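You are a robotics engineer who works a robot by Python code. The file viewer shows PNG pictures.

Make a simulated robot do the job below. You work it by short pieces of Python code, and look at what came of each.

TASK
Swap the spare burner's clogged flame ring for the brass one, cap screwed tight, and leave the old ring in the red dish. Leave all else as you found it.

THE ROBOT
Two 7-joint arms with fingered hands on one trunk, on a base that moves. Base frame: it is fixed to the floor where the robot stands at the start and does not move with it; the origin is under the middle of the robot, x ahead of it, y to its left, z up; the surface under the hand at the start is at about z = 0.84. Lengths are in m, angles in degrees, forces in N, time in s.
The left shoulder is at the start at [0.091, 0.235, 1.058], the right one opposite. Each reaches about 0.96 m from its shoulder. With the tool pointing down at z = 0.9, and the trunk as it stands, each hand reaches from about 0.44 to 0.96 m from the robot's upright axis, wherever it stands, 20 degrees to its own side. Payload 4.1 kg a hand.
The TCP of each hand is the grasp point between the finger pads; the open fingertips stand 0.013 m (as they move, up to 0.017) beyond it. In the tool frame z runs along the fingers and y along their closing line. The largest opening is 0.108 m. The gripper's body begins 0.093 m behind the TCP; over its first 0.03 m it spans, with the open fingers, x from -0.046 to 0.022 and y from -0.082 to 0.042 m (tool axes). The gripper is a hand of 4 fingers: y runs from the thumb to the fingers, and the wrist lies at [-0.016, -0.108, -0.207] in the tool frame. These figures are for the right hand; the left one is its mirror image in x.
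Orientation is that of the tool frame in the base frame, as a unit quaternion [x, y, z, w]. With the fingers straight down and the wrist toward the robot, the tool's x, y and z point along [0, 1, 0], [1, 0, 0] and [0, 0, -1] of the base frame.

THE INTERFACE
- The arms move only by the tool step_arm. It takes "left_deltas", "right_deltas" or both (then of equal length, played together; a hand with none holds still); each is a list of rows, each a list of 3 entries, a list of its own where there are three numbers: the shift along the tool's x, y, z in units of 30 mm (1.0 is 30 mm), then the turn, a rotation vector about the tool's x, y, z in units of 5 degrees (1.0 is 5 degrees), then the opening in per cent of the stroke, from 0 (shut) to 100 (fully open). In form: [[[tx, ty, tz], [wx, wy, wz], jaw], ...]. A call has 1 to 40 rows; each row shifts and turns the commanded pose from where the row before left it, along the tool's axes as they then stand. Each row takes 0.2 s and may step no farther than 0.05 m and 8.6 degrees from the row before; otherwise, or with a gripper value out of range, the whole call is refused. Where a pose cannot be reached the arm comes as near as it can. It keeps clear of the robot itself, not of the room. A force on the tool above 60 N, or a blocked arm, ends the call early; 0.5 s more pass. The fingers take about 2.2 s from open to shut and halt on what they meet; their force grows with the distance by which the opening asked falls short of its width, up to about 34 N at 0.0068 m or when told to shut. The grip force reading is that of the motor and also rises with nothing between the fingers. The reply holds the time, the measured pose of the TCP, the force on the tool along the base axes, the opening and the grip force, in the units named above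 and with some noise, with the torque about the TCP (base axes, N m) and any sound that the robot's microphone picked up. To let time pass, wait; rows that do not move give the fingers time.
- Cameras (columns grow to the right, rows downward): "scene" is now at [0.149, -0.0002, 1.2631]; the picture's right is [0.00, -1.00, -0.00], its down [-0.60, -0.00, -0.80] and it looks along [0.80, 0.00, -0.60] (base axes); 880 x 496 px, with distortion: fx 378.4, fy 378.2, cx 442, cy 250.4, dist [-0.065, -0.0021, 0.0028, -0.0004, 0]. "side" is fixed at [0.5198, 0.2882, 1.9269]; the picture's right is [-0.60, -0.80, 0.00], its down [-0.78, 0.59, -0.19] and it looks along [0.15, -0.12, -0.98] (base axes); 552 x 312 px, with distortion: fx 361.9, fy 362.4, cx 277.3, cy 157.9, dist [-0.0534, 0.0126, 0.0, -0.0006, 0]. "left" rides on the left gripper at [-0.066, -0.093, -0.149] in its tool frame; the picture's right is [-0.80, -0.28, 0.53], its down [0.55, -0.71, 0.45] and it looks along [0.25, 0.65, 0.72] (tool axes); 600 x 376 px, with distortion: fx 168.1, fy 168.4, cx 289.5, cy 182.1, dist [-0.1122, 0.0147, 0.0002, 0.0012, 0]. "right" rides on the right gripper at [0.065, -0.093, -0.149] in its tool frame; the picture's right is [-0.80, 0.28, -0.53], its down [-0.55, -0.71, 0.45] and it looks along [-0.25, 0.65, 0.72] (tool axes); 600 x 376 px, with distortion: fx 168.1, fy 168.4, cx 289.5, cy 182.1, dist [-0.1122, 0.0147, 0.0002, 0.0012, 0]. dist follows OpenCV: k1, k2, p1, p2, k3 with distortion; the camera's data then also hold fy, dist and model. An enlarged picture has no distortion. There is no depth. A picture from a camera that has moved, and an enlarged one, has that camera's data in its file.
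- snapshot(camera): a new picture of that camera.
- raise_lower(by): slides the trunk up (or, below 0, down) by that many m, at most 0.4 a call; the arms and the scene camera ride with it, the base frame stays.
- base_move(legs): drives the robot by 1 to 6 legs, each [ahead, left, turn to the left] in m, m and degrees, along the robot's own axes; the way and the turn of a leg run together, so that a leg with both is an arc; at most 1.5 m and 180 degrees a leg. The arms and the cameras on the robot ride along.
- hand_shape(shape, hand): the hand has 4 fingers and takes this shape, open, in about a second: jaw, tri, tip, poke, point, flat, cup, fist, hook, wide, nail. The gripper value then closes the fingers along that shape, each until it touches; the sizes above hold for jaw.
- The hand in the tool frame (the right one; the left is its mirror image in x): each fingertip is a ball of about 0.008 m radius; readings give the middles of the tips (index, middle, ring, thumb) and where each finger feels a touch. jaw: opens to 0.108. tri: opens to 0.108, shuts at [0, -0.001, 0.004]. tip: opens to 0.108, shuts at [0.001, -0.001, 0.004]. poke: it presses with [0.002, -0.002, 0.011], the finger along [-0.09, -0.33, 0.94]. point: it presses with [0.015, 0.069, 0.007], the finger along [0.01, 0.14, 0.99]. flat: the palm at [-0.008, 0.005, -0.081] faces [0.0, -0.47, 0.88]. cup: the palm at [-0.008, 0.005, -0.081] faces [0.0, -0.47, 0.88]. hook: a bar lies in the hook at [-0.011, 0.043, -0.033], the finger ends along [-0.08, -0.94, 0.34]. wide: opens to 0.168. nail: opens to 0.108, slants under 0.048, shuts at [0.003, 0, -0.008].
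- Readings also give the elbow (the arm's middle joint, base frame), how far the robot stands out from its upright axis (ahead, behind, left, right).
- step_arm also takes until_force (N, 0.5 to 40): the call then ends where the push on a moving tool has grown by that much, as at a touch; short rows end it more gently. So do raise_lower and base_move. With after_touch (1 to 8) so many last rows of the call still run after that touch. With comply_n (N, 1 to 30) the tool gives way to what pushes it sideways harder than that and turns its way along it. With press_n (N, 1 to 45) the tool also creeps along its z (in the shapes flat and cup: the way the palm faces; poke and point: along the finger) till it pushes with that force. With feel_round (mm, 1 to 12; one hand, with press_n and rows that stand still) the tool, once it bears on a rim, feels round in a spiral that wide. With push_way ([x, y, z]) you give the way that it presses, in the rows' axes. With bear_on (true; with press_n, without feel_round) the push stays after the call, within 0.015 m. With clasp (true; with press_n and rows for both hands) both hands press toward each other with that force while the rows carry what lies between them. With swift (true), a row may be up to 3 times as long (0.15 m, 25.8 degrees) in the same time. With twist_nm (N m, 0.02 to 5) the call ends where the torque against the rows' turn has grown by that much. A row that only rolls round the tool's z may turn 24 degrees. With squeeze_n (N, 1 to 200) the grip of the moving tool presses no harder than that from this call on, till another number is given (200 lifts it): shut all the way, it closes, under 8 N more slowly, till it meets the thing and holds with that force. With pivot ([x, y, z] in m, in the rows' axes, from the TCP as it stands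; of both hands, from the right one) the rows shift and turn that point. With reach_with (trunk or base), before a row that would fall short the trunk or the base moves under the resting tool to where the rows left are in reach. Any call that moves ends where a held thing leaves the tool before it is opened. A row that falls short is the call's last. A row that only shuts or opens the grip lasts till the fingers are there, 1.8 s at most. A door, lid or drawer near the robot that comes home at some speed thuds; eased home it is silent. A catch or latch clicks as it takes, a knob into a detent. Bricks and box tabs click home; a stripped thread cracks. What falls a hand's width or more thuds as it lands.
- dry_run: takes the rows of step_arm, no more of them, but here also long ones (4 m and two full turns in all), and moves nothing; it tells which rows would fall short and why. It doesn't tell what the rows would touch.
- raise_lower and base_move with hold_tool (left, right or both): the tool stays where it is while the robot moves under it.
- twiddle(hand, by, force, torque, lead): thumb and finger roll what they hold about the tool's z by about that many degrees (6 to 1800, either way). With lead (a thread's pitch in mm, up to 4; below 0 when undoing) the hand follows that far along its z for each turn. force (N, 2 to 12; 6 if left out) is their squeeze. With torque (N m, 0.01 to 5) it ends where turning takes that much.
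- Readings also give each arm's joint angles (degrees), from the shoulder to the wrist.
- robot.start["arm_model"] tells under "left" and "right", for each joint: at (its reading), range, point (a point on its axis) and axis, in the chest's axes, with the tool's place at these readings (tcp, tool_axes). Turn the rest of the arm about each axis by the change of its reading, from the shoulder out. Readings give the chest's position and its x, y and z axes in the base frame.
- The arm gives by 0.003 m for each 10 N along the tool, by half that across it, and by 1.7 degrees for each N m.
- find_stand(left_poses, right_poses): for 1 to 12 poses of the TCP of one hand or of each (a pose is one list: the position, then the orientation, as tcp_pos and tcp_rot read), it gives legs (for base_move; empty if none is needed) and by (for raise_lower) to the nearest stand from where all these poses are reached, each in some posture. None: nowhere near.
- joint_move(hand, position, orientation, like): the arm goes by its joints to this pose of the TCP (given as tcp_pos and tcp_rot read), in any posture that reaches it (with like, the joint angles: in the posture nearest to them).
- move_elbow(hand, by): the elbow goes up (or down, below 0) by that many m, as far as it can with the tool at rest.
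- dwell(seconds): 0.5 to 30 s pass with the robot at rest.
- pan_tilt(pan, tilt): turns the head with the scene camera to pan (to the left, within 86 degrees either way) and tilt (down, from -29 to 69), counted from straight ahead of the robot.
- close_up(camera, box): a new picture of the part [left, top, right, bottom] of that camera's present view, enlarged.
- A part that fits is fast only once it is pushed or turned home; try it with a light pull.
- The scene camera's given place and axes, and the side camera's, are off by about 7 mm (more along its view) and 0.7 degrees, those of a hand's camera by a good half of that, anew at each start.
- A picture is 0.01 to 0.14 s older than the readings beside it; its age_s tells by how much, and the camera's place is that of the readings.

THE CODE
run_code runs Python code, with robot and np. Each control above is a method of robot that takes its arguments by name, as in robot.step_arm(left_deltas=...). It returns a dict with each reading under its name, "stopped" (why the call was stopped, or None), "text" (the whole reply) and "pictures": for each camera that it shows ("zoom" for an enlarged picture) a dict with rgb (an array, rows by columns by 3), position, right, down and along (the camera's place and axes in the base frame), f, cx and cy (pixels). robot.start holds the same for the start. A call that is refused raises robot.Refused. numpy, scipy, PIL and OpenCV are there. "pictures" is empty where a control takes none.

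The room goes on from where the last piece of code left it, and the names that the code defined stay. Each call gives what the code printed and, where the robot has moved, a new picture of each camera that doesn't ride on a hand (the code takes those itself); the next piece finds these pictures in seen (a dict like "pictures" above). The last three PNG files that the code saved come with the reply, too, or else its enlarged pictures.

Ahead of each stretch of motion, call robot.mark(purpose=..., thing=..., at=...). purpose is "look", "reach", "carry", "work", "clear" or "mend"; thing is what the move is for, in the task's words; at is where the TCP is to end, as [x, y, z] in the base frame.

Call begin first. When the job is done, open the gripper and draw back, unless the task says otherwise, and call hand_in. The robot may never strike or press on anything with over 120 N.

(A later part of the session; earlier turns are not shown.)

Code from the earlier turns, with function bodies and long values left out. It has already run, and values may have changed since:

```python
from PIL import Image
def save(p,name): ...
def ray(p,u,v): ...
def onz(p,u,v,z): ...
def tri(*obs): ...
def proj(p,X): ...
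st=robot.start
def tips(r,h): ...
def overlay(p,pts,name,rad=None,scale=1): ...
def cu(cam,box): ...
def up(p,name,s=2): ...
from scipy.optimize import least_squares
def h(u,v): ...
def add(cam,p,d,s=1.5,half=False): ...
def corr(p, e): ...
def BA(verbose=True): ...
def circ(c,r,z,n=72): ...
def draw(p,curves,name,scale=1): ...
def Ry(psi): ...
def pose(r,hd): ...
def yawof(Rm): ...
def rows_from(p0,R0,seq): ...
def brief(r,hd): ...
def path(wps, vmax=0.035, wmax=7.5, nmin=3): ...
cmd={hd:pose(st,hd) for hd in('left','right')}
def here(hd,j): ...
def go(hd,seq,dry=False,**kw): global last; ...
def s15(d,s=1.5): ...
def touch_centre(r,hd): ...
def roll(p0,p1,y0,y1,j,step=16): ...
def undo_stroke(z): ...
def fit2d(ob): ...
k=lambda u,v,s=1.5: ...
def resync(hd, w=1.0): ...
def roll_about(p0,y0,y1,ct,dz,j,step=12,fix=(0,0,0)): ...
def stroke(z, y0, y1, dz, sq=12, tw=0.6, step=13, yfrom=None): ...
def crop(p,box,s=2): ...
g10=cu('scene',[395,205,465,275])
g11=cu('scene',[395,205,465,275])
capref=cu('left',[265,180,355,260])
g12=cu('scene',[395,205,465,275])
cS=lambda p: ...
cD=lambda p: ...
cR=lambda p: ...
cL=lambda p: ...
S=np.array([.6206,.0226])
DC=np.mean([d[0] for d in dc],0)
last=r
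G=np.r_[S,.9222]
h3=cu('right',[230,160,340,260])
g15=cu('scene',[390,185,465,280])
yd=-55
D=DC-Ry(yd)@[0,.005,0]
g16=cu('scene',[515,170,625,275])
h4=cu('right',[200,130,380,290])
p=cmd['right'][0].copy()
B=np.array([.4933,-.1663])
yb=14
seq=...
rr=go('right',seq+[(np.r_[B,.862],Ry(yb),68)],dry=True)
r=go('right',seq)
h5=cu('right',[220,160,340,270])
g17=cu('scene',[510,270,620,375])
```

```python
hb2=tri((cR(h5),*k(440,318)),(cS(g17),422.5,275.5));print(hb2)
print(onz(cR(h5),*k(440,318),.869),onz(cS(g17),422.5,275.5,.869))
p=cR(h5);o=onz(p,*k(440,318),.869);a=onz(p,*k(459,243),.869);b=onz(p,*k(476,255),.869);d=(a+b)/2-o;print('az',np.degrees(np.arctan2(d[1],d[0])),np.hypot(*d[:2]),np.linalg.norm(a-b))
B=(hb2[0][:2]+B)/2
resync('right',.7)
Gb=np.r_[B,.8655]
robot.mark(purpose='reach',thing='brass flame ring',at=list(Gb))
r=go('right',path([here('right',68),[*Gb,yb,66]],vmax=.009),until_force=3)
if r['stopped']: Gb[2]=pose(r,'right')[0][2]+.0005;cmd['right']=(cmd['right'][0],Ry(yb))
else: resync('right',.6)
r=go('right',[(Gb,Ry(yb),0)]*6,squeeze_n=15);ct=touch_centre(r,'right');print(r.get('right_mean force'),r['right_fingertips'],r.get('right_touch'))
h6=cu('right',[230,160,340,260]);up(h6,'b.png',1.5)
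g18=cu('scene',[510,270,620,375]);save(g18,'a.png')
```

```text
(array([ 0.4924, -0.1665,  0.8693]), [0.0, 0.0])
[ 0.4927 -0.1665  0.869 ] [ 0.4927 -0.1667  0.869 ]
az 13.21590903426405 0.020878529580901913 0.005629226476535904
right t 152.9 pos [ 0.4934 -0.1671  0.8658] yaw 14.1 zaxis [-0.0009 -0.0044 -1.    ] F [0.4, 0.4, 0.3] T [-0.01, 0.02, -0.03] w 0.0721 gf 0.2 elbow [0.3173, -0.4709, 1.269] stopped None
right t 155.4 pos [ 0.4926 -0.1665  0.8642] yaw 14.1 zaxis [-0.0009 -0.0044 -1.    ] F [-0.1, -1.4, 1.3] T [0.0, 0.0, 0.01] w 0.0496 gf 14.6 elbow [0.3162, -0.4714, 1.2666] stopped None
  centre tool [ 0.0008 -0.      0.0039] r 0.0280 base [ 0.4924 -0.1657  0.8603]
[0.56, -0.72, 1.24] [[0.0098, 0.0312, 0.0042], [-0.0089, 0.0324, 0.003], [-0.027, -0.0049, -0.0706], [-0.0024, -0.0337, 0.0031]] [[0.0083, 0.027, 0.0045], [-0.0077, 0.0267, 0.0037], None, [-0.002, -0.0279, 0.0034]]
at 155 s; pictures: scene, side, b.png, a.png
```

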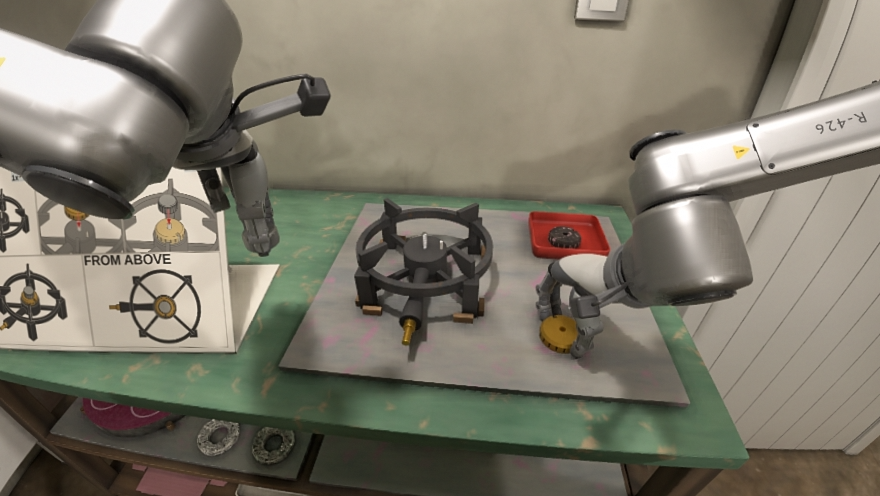

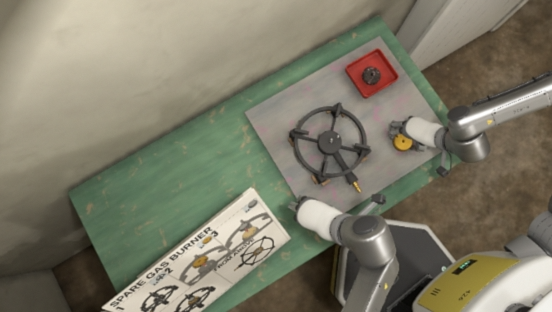

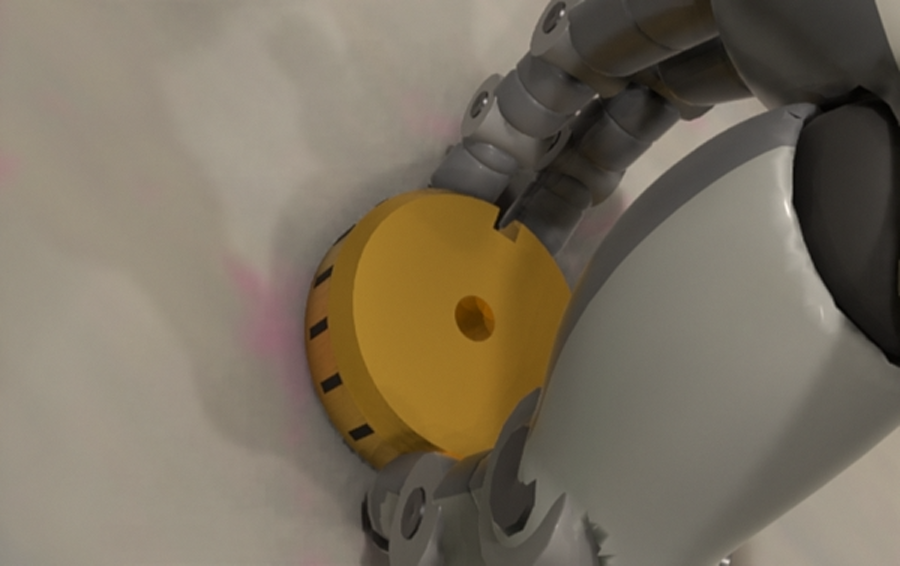

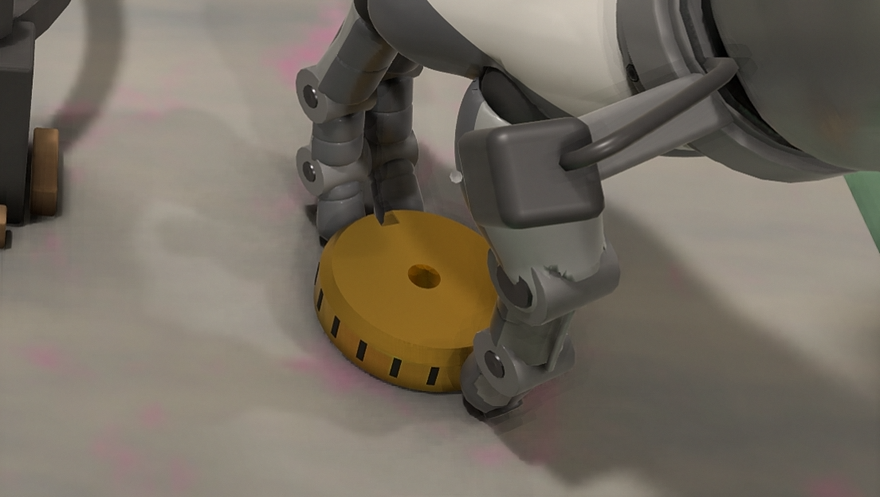

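```python
robot.mark(purpose='carry',thing='brass flame ring',at=list(G))
seq=path([here('right',0),[B[0]+.002,B[1],.895,yb-3,0],[.555,-.155,.975,-35,0],[.607,-.075,.998,-78,0],[S[0],S[1]-.006,.985,-96,0],[*S,.957,-96,0]],vmax=.03)
rr=go('right',seq,dry=True)
assert 'every row is in reach' in rr['text']
r=go('right',seq);touch_centre(r,'right');print(r['right_fingertips'])
h7=cu('right',[230,160,340,260])
g19=cu('scene',[390,185,465,280])
Image.fromarray(np.hstack([crop(h3,(90,40,420,377),1.9),crop(h7,(90,40,420,377),1.9)])).save('b.png')
Image.fromarray(np.hstack([crop(g15,(280,110,620,420),1.9),crop(g19,(280,110,620,420),1.9)])).save('a.png')
```

```text
20 rows; every row is in reach
right fingertips at the last pose, as now bent (base frame): [[0.627, -0.01, 0.952], [0.608, -0.008, 0.952], [0.594, 0.031, 1.027], [0.621, 0.057, 0.953]]
right t 159.9 pos [0.6186 0.0232 0.9559] yaw -96.0 zaxis [-0.002   0.0001 -1.    ] F [0.8, 0.6, -1.4] T [0.0, -0.03, -0.01] w 0.0482 gf 14.8 elbow [0.4211, -0.1328, 1.2437] stopped None
  centre tool [ 0.0007 -0.0001  0.0036] r 0.0280 base [0.6193 0.0233 0.9523]
[[0.0098, 0.0312, 0.0042], [-0.0088, 0.0316, 0.0045], [-0.027, -0.0049, -0.0706], [-0.0024, -0.0337, 0.0031]]
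at 160 s; pictures: scene, side, b.png, a.png
```

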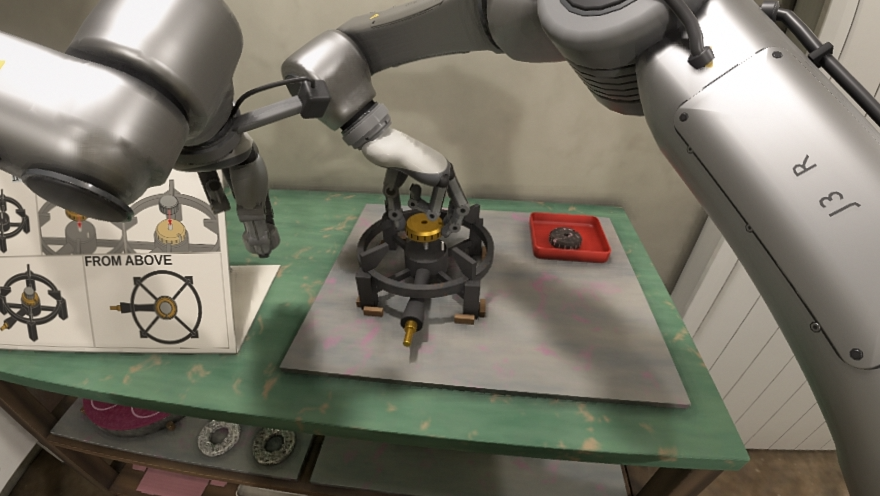

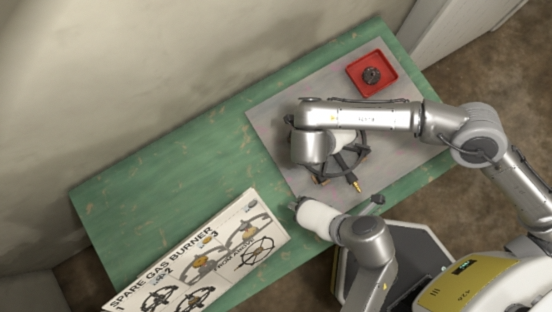

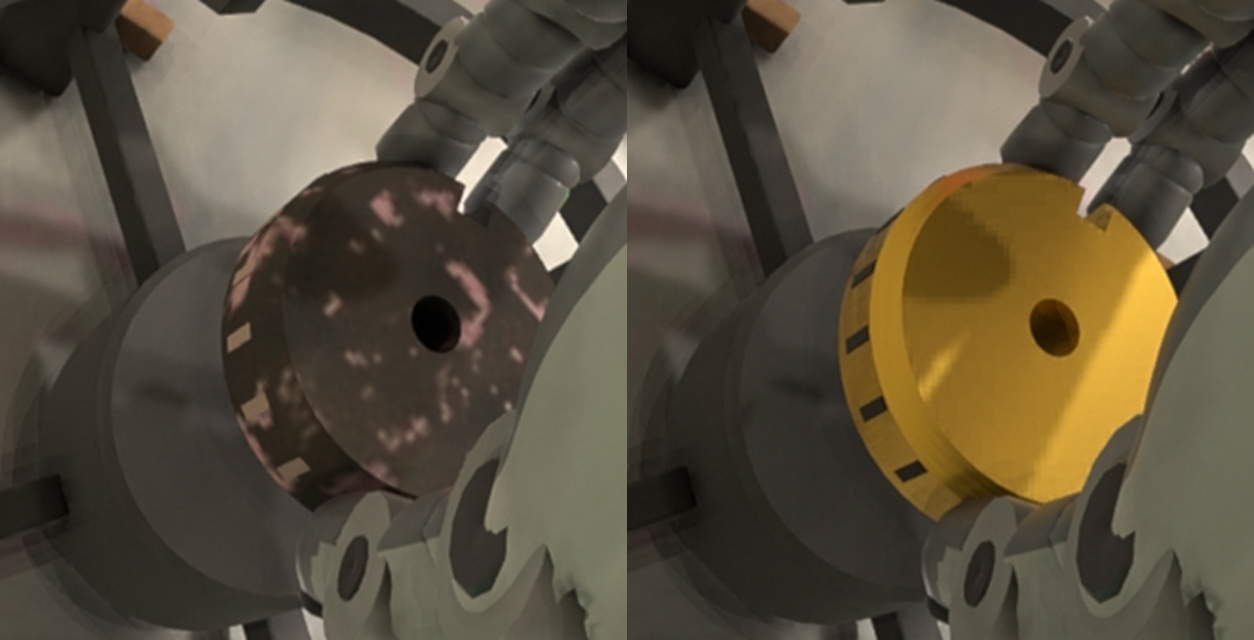

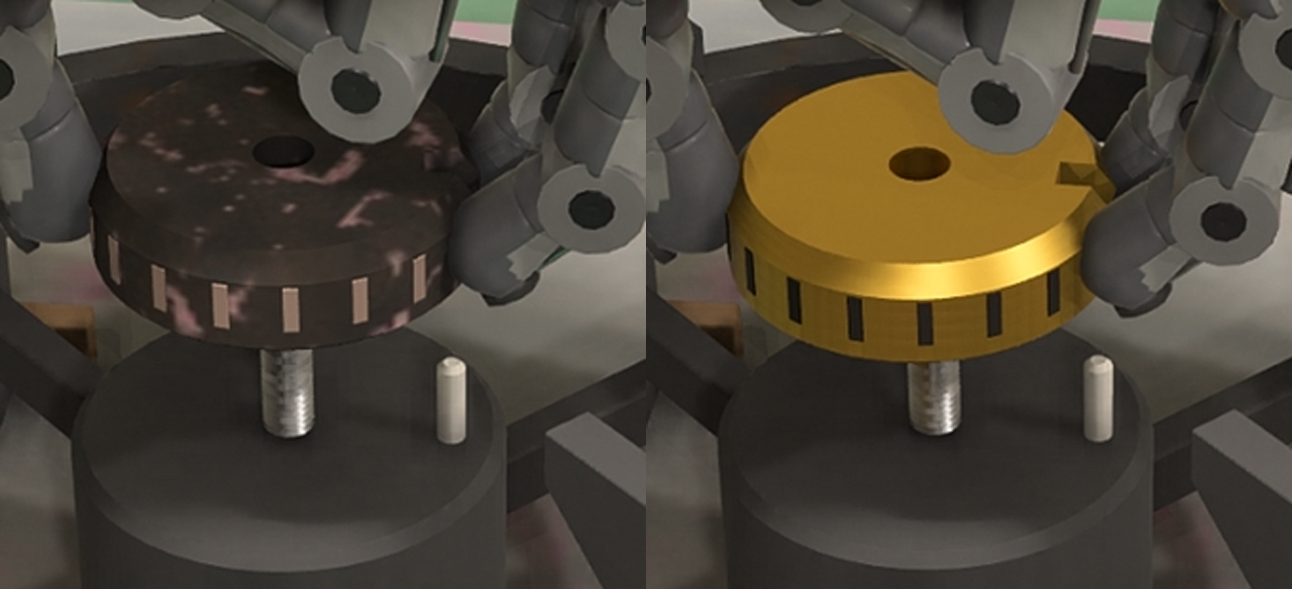

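```python
l8=cu('left',[415,95,485,170]);up(l8,'a.png',2)
g20=cu('scene',[402,208,452,262]);up(g20,'b.png',1.5)
```

```text
at 160 s; pictures: a.png, b.png
```

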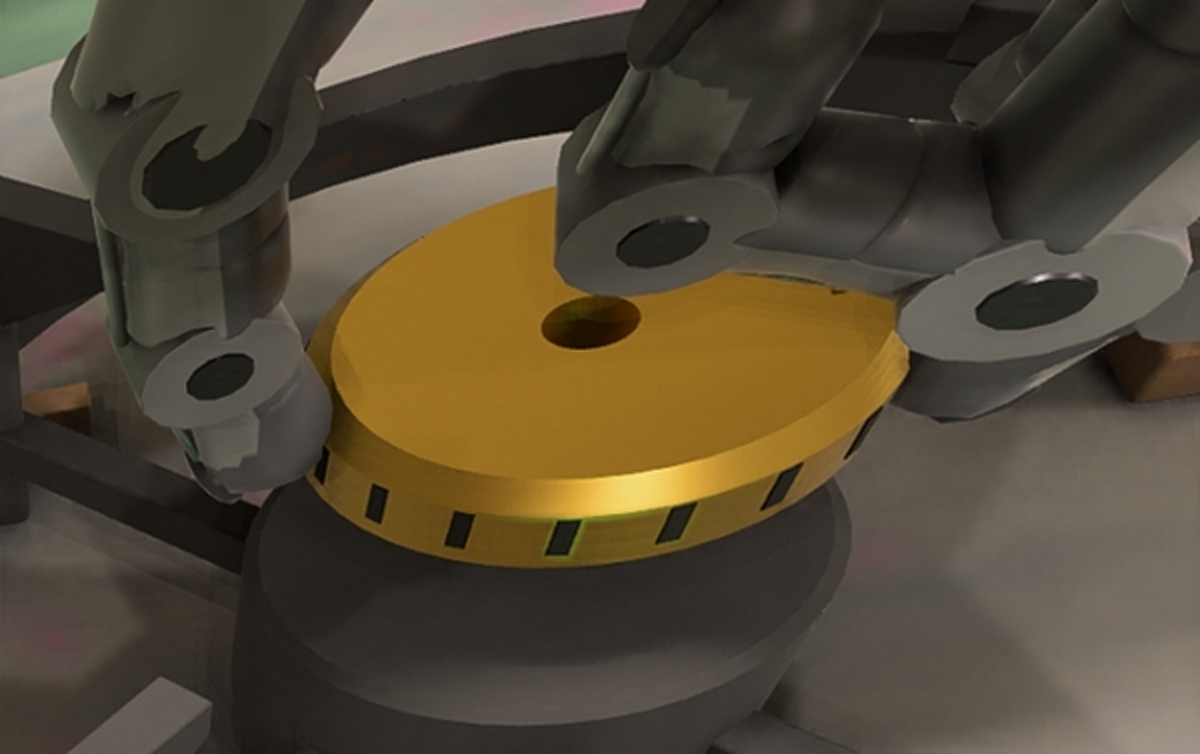

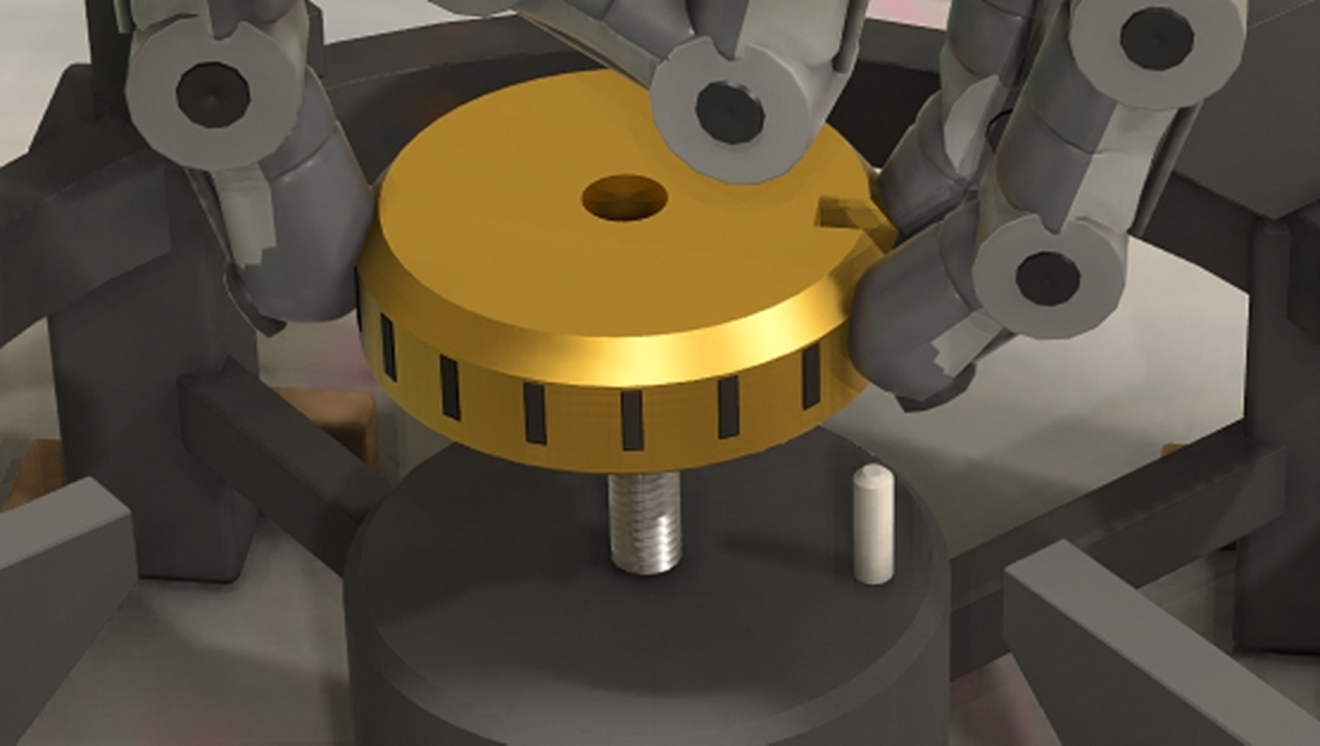

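```python
zb_=.9105
ps=cS(g20);pl=cL(l8);pr=cR(h7)
sb_=onz(ps,*k(646.5,552.5),zb_);pb=onz(ps,*k(874,571),zb_);d=pb-sb_
print('stud base',sb_,'pin az',np.degrees(np.arctan2(d[1],d[0])),np.hypot(*d[:2]))
def fitcirc(p,pts,z,r=None):
    Q=np.array([onz(p,u,v,z)[:2] for u,v in pts])
    s=least_squares(lambda x:np.linalg.norm(Q-x[:2],axis=1)-(r or x[2]),[.62,.02,.03]);return s.x,np.round(s.fun*1000,1)
fs=fitcirc(ps,[k(*q) for q in[(363,570),(400,640),(500,705),(650,732),(800,700),(900,635),(932,565),(390,490)]],zb_);print('scene body',fs)
fl=fitcirc(pl,[k(*q,2) for q in[(258,560),(290,635),(380,700),(520,726),(660,700),(780,625),(830,550),(833,510)]],zb_);print('left body',fl)
kk=lambda u,v:np.array([(u-627+.5)/1.9-.5+90,(v+.5)/1.9-.5+40])
fr=fitcirc(pr,[kk(*q) for q in[(740,400),(750,470),(790,545),(860,590),(915,594),(757,320),(800,258),(850,232)]],zb_);print('right body',fr)
def shifted(p,c): q=dict(p);q['position']=p['position']+np.r_[S-c,0];return q
ps2,pl2,pr2=shifted(ps,sb_[:2]),shifted(pl,fl[0][:2]),shifted(pr,fr[0][:2])
H=tri((ps2,*k(625,197.5)),(pl2,*k(591,322,2)),(pr2,*kk(1054.5,327)));print('hole',H,H[0][:2]-S)
H2=tri((ps2,*k(625,197.5)),(pr2,*kk(1054.5,327)));print('hole2',H2,H2[0][:2]-S)
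for nm,p,c_,n1,n2 in[('scene',ps2,k(625,197.5),k(820,197),k(814,226)),('right',pr2,kk(1054.5,327),kk(1079,213),kk(1105,231))]:
    o=onz(p,*c_,H[0][2]);a=onz(p,*n1,H[0][2]);b=onz(p,*n2,H[0][2]);d=(a+b)/2-o
    print(nm,o,'az %.1f'%np.degrees(np.arctan2(d[1],d[0])),'r %.4f w %.4f'%(np.hypot(*d[:2]),np.linalg.norm(a-b)))
```

```text
stud base [0.621  0.0223 0.9105] pin az -97.53625665851125 0.025690152088786705
scene body (array([0.6213, 0.022 , 0.0319]), array([ 0.2, -0.5, -0.2,  0.5, -0. ,  0. , -0.2,  0.2]))
left body (array([0.6177, 0.0224, 0.0317]), array([ 0.2, -0.8,  0.2,  0.9, -0.1, -1.1, -0.1,  0.7]))
right body (array([0.6206, 0.0224, 0.0336]), array([-0.4,  0. ,  0.8,  0.4, -0.7, -0.5,  0.2,  0.3]))
hole (array([0.6209, 0.0234, 0.9587]), [0.0011, 0.0013, 0.0003]) [0.0003 0.0008]
hole2 (array([0.6203, 0.0235, 0.958 ]), [0.0003, 0.0003]) [-0.0003  0.0009]
scene [0.6189 0.0236 0.9587] az -97.4 r 0.0206 w 0.0057
right [0.6207 0.0236 0.9587] az -96.9 r 0.0208 w 0.0055
at 160 s; pictures: none, as the robot has not moved
```

```python
T0=cmd['right'][0]+[.0012,-.0011,0]
robot.mark(purpose='carry',thing='brass flame ring',at=[S[0],S[1],.9225])
zs_=[.955,.952,.949,.946,.942,.938,.935,.932,.928,.925,.9225,.920]
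r=go('right',[(np.r_[T0[:2],z],Ry(-96),0) for z in zs_],until_force=4);touch_centre(r,'right');print(r['right_fingertips'],[k_ for k_ in r if k_ not in st])
h8=cu('right',[230,160,340,260]);up(h8,'b.png',1.5)
g21=cu('scene',[395,212,460,275]);save(g21,'a.png')
```

```text
right t 163.0 pos [0.6198 0.0222 0.9231] yaw -95.8 zaxis [-0.0019  0.0021 -1.    ] F [-1.2, -0.6, 0.3] T [0.04, 0.02, -0.01] w 0.0488 gf 14.8 elbow [0.424, -0.1284, 1.2275] stopped stopped in row 12 (right hand): the force on the tool changed by as much as was asked; the commanded pose now lies on the row's line, as far along as the tool got
  centre tool [ 0.001  -0.0004  0.0039] r 0.0283 base [0.6209 0.0225 0.9192]
[[0.0095, 0.031, 0.0033], [-0.0084, 0.0307, 0.0038], [-0.027, -0.0049, -0.0706], [-0.0024, -0.0337, 0.0031]] ['left_touch', 'right_touch', "right joints allow a turn about the tool's z of", 'stopped in row 12 (right hand)']
at 163 s; pictures: scene, side, b.png, a.png
```

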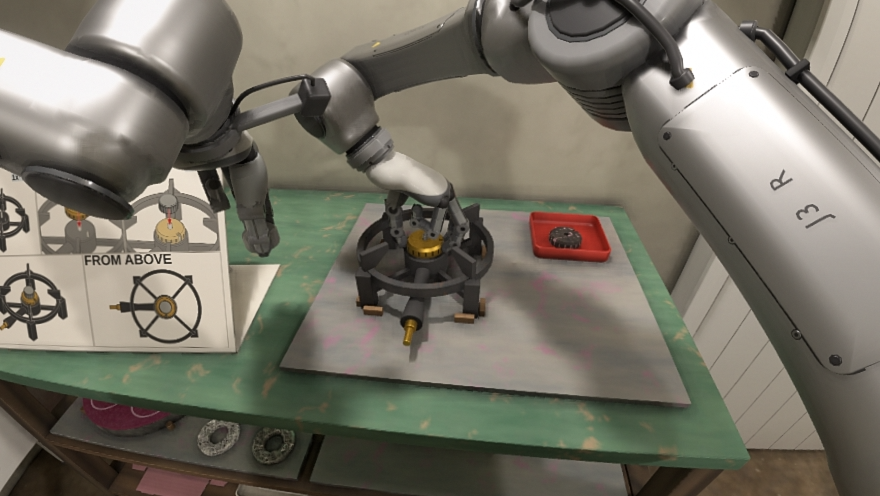

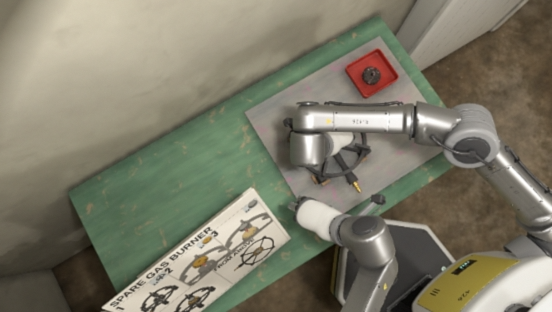

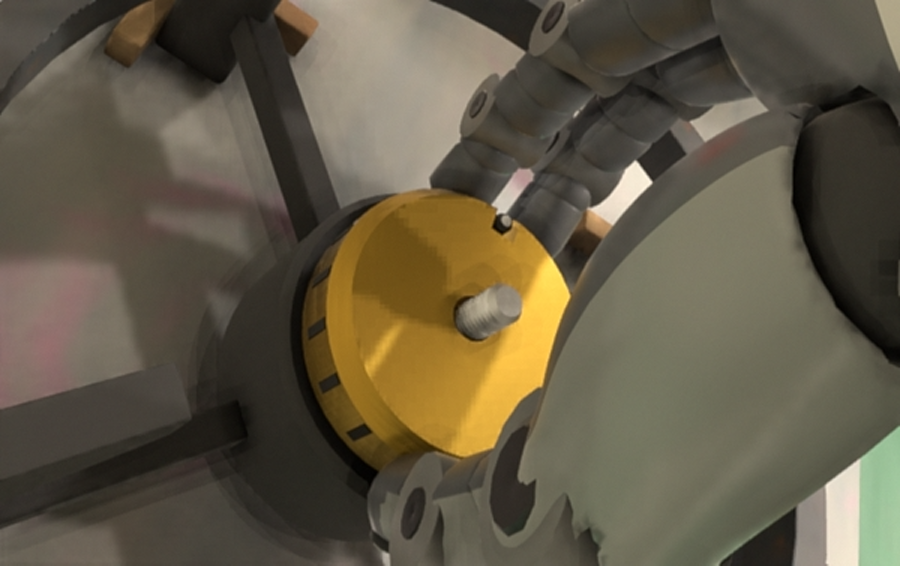

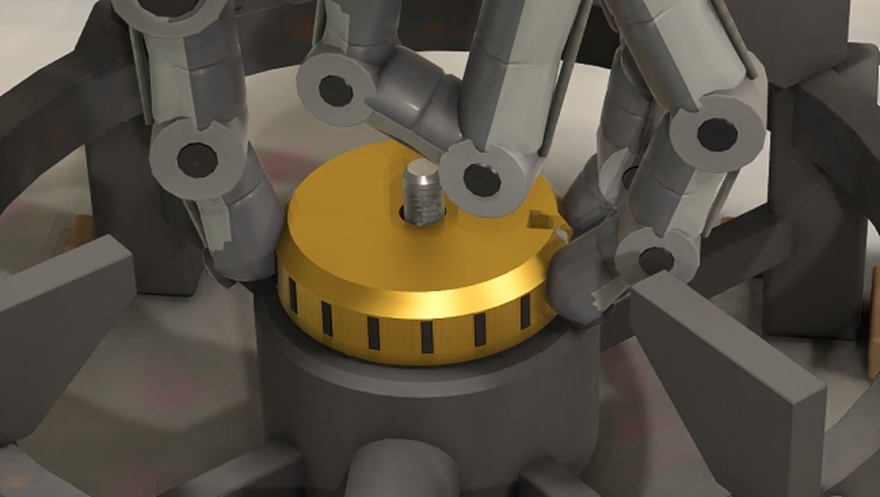

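```python
p=np.r_[T0[:2],.9231];cmd['right']=(p,Ry(-96))
home=[.61,-.29,1.06]
robot.mark(purpose='clear',thing='brass flame ring',at=home)
r=go('right',[(p,Ry(-96),65)]*2);print(r.get('right_touch'))
seq=path([here('right',65),[p[0],p[1]-.002,.975,-96,65],[.618,-.10,1.03,-72,70],[*home,-20,75]],vmax=.038)
rr=go('right',seq,dry=True);assert 'every row is in reach' in rr['text']
r=go('right',seq)
g22=cu('scene',[395,205,465,275])
Image.fromarray(np.hstack([crop(g12,(230,150,580,430),1.8),crop(g22,(230,150,580,430),1.8)])).save('a.png')
cmd['left']=pose(last,'left');brief(last,'left');touch_centre(last,'left')
K=np.array([.6215,.0216])
seqL=path([here('left',0),[.585,.075,1.005,50,0],[K[0],K[1]+.003,.98,58,0],[*K,.958,58,0]],vmax=.03)
rr=go('left',seqL,dry=True)
```

```text
right t 165.7 pos [0.6213 0.0214 0.9227] yaw -95.8 zaxis [-0.002   0.0001 -1.    ] F [-0.3, 0.3, -0.1] T [0.02, -0.01, -0.02] w 0.0692 gf 0.0 elbow [0.4292, -0.1251, 1.2292] stopped None
None
15 rows; every row is in reach
right fingertips at the last pose, as now bent (base frame): [[0.653, -0.296, 1.055], [0.647, -0.313, 1.055], [0.593, -0.313, 1.119], [0.567, -0.28, 1.057]]
right t 169.9 pos [ 0.6093 -0.2902  1.0609] yaw -20.1 zaxis [ 0.0011 -0.0016 -1.    ] F [-0.4, 1.3, 0.6] T [0.01, 0.0, 0.0] w 0.0778 gf 0.1 elbow [0.2559, -0.4923, 1.2959] stopped None
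left t 169.9 pos [0.4977 0.1977 1.0201] yaw 28.3 zaxis [ 0.001   0.0017 -1.    ] F [-0.5, -0.3, -1.4] T [0.0, -0.03, 0.0] w 0.0296 gf 17.9 elbow [0.2327, 0.4365, 1.3685] stopped None
  centre tool [ 0.0007 -0.0001  0.0032] r 0.0182 base [0.4973 0.1983 1.0169]
9 rows; every row is in reach
left fingertips at the last pose, as now bent (base frame): [[0.641, 0.034, 0.954], [0.626, 0.046, 0.954], [0.596, 0.033, 1.029], [0.608, 0.003, 0.956]]
at 170 s; pictures: scene, side, a.png
```

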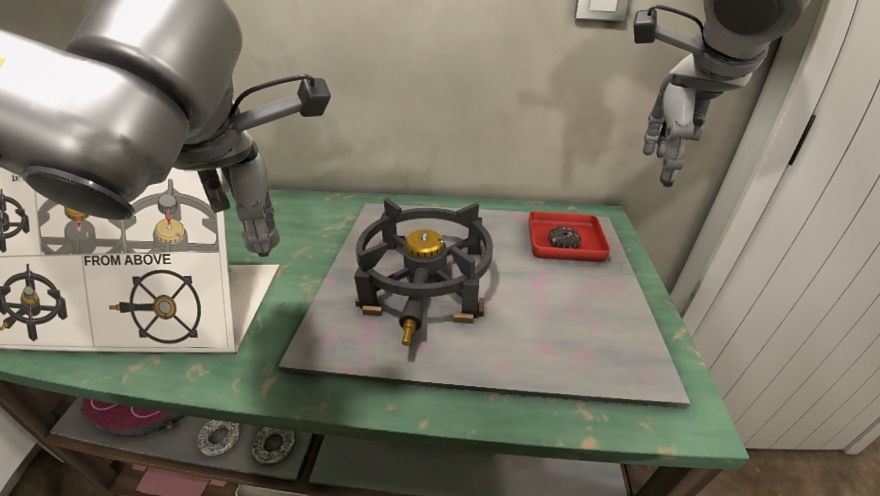

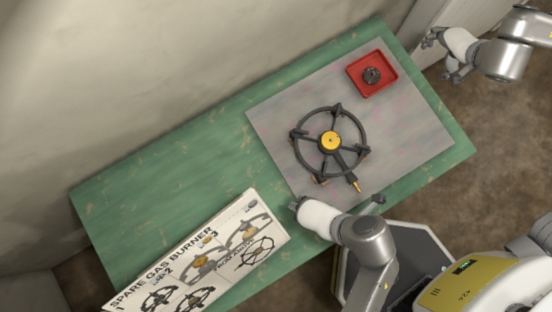

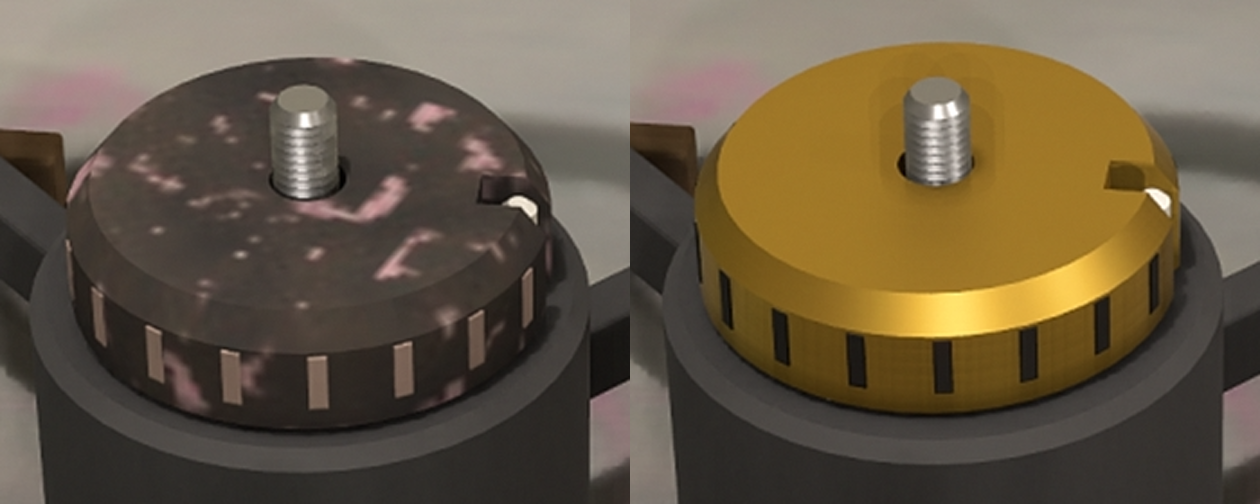

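```python
g23=cu('scene',[403,225,447,265]);up(g23,'a.png',1.5)
l9=cu('left',[418,115,480,175]);up(l9,'b.png',2)
hh=robot.snapshot(camera='right')['pictures']['right'];u,v=proj(cR(hh),np.r_[S,.92])[0];print(u,v)
h9=cu('right',[max(0,u-30),v-25,u+30,v+25]);up(h9,'c.png',2)
```

```text
-38.547751019637644 189.46514003702262
Traceback (most recent call last):
  File "code49", line 5, in <module>
    h9=cu('right',[max(0,u-30),v-25,u+30,v+25]);up(h9,'c.png',2)
  File "code7", line 2, in cu
    def cu(cam,box): return robot.close_up(camera=cam,box=box)['pictures']['zoom']
                            ~~~~~~~~~~~~~~^^^^^^^^^^^^^^^^^^^^
Refused: -8.547751019637644 is not a number from 0 to 600
at 170 s; pictures: a.png, b.png
```

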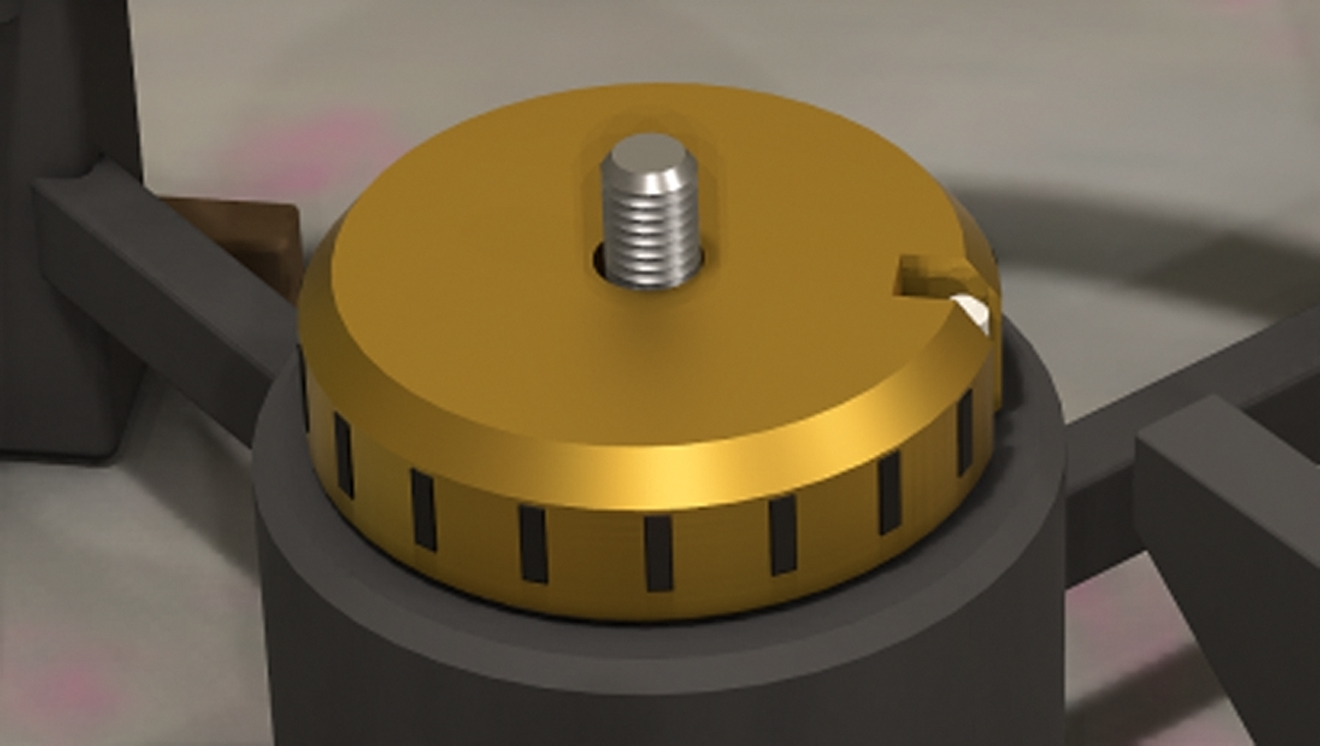

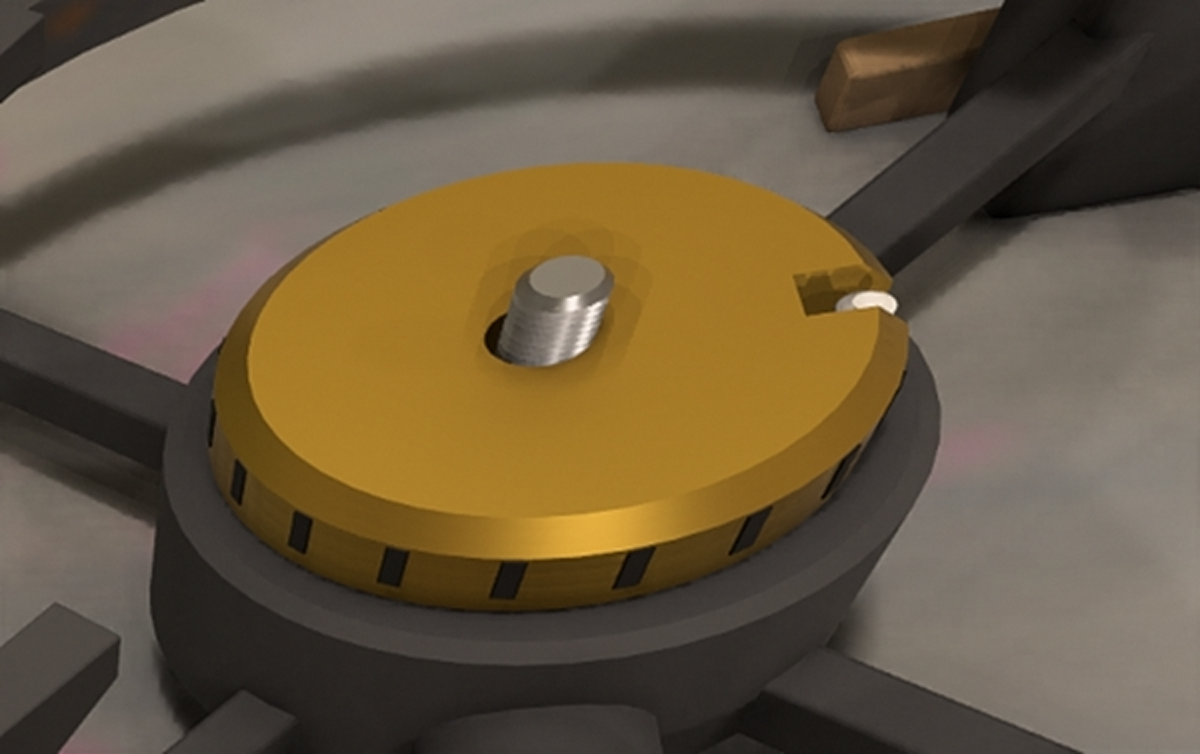

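```python
robot.mark(purpose='carry',thing='cap',at=[K[0],K[1],.9445])
r=go('left',seqL);touch_centre(r,'left');print(r['left_fingertips'],r['left_joint angles'])
g24=cu('scene',[395,205,465,275])
l10=cu('left',[265,180,355,260])
Image.fromarray(np.hstack([crop(g11,(230,10,580,420),1.6),crop(g24,(230,10,580,420),1.6)])).save('a.png')
Image.fromarray(np.hstack([crop(capref,(100,20,500,360),1.6),crop(l10,(100,20,500,360),1.6)])).save('b.png')
```

```text
left t 172.9 pos [0.6208 0.0224 0.9579] yaw 57.5 zaxis [ 0.0027 -0.005  -1.    ] F [0.1, 1.1, -1.7] T [-0.01, -0.06, -0.01] w 0.0296 gf 17.8 elbow [0.376, 0.2001, 1.3258] stopped None
  centre tool [0.0013 0.0004 0.0032] r 0.0182 base [0.6199 0.0234 0.9547]
[[-0.01, 0.0196, 0.0048], [0.0089, 0.0216, 0.0037], [0.0268, -0.0042, -0.0716], [0.001, -0.0224, 0.0026]] [132.4, 27.8, -116.4, 103.1, 107.0, -79.2, 141.8]
at 173 s; pictures: scene, side, a.png, b.png
```

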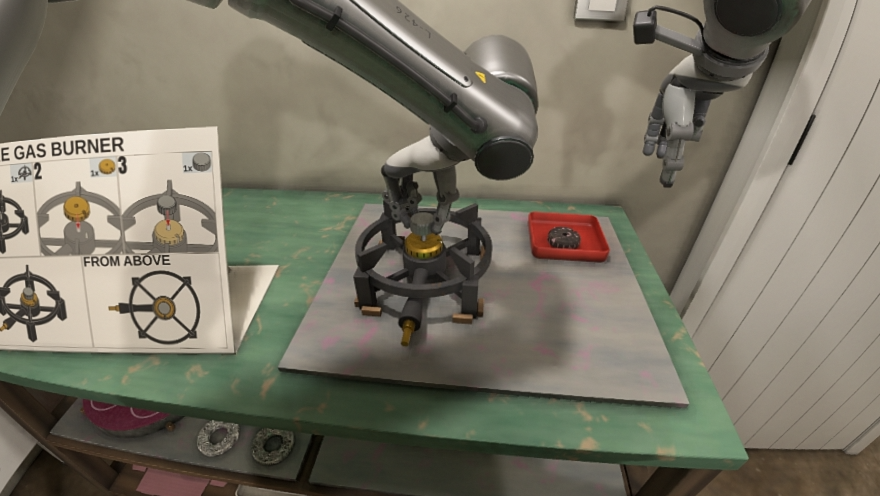

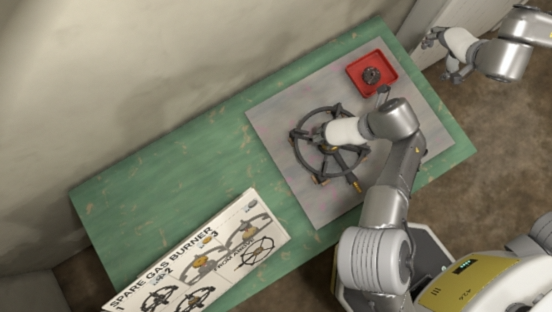

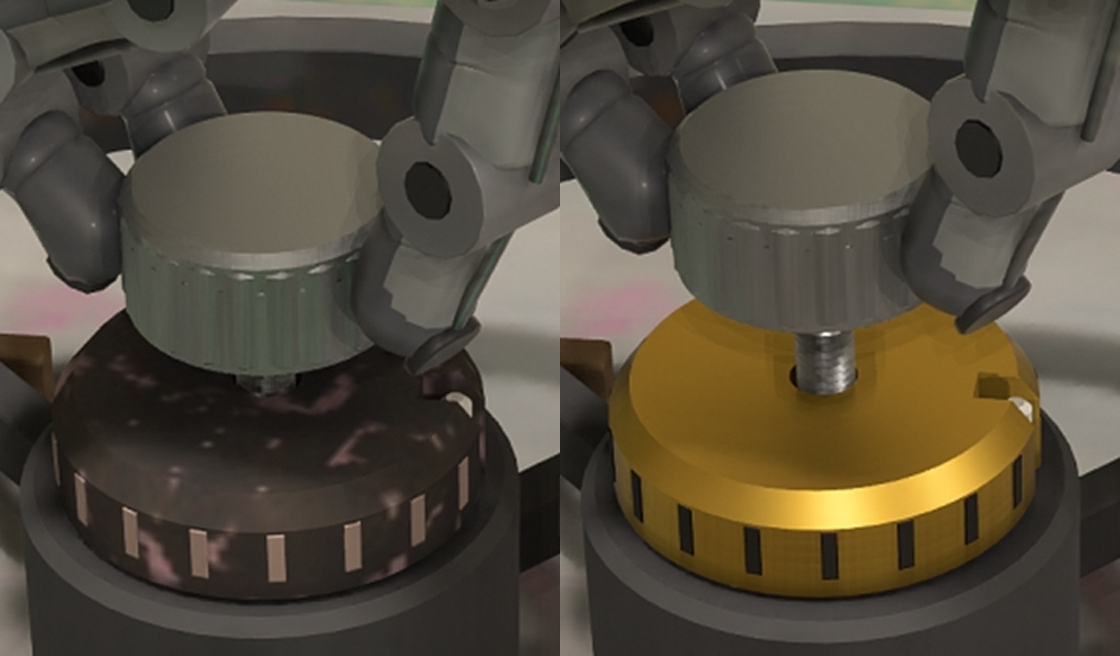

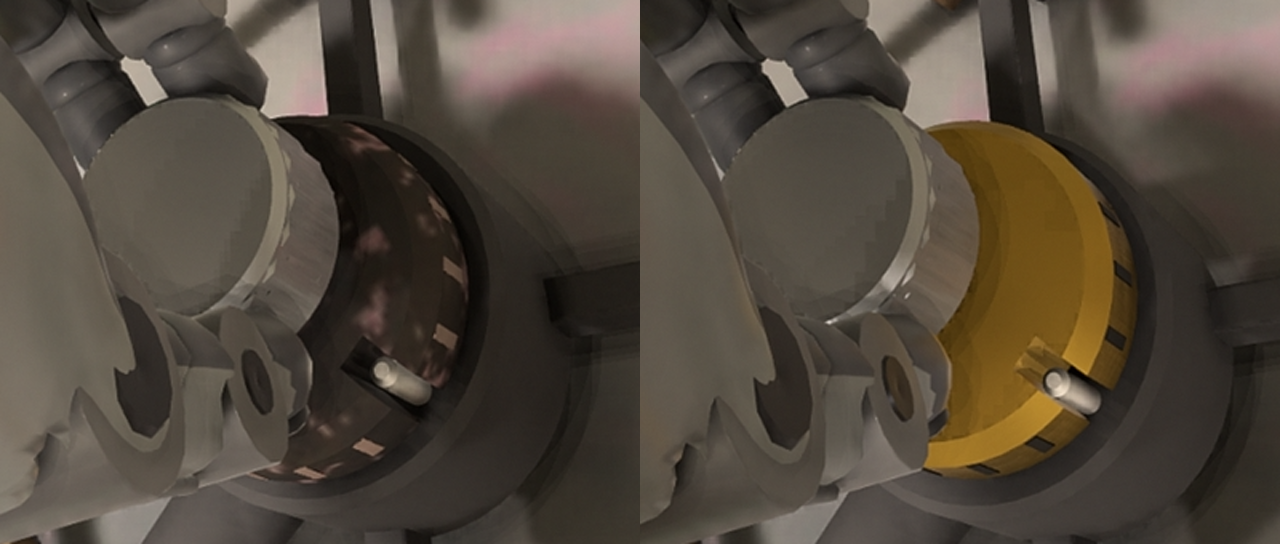

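```python
K2=cmd['left'][0][:2]+[.001,-.0013]
robot.mark(purpose='carry',thing='cap',at=[K2[0],K2[1],.9435])
r=go('left',[(np.r_[K2,z],Ry(58),0) for z in(.956,.9535,.951,.949,.947,.945,.943,.941,.939)],until_force=3.5);touch_centre(r,'left');print(r['left_fingertips'],[k_ for k_ in r if k_ not in st])
g25=cu('scene',[395,205,465,275])
l11=cu('left',[265,180,355,260])
Image.fromarray(np.hstack([crop(g10,(230,10,580,420),1.6),crop(g25,(230,10,580,420),1.6)])).save('a.png')
up(l11,'b.png',1.5)
```

```text
left t 175.1 pos [0.6211 0.0219 0.9424] yaw 57.5 zaxis [ 0.0014 -0.0025 -1.    ] F [-1.3, 1.2, -0.5] T [0.02, 0.0, 0.02] w 0.0293 gf 17.7 elbow [0.3843, 0.1928, 1.3211] stopped stopped in row 8 (left hand): the force on the tool changed by as much as was asked; the commanded pose now lies on the row's line, as far along as the tool got
  centre tool [0.0018 0.0002 0.0037] r 0.0183 base [0.6197 0.023  0.9387]
[[-0.01, 0.0196, 0.0048], [0.0089, 0.0216, 0.0037], [0.0268, -0.0042, -0.0716], [0.0014, -0.0228, 0.0025]] ['left_touch', "left joints allow a turn about the tool's z of", 'stopped in row 8 (left hand)']
at 175 s; pictures: scene, side, a.png, b.png
```

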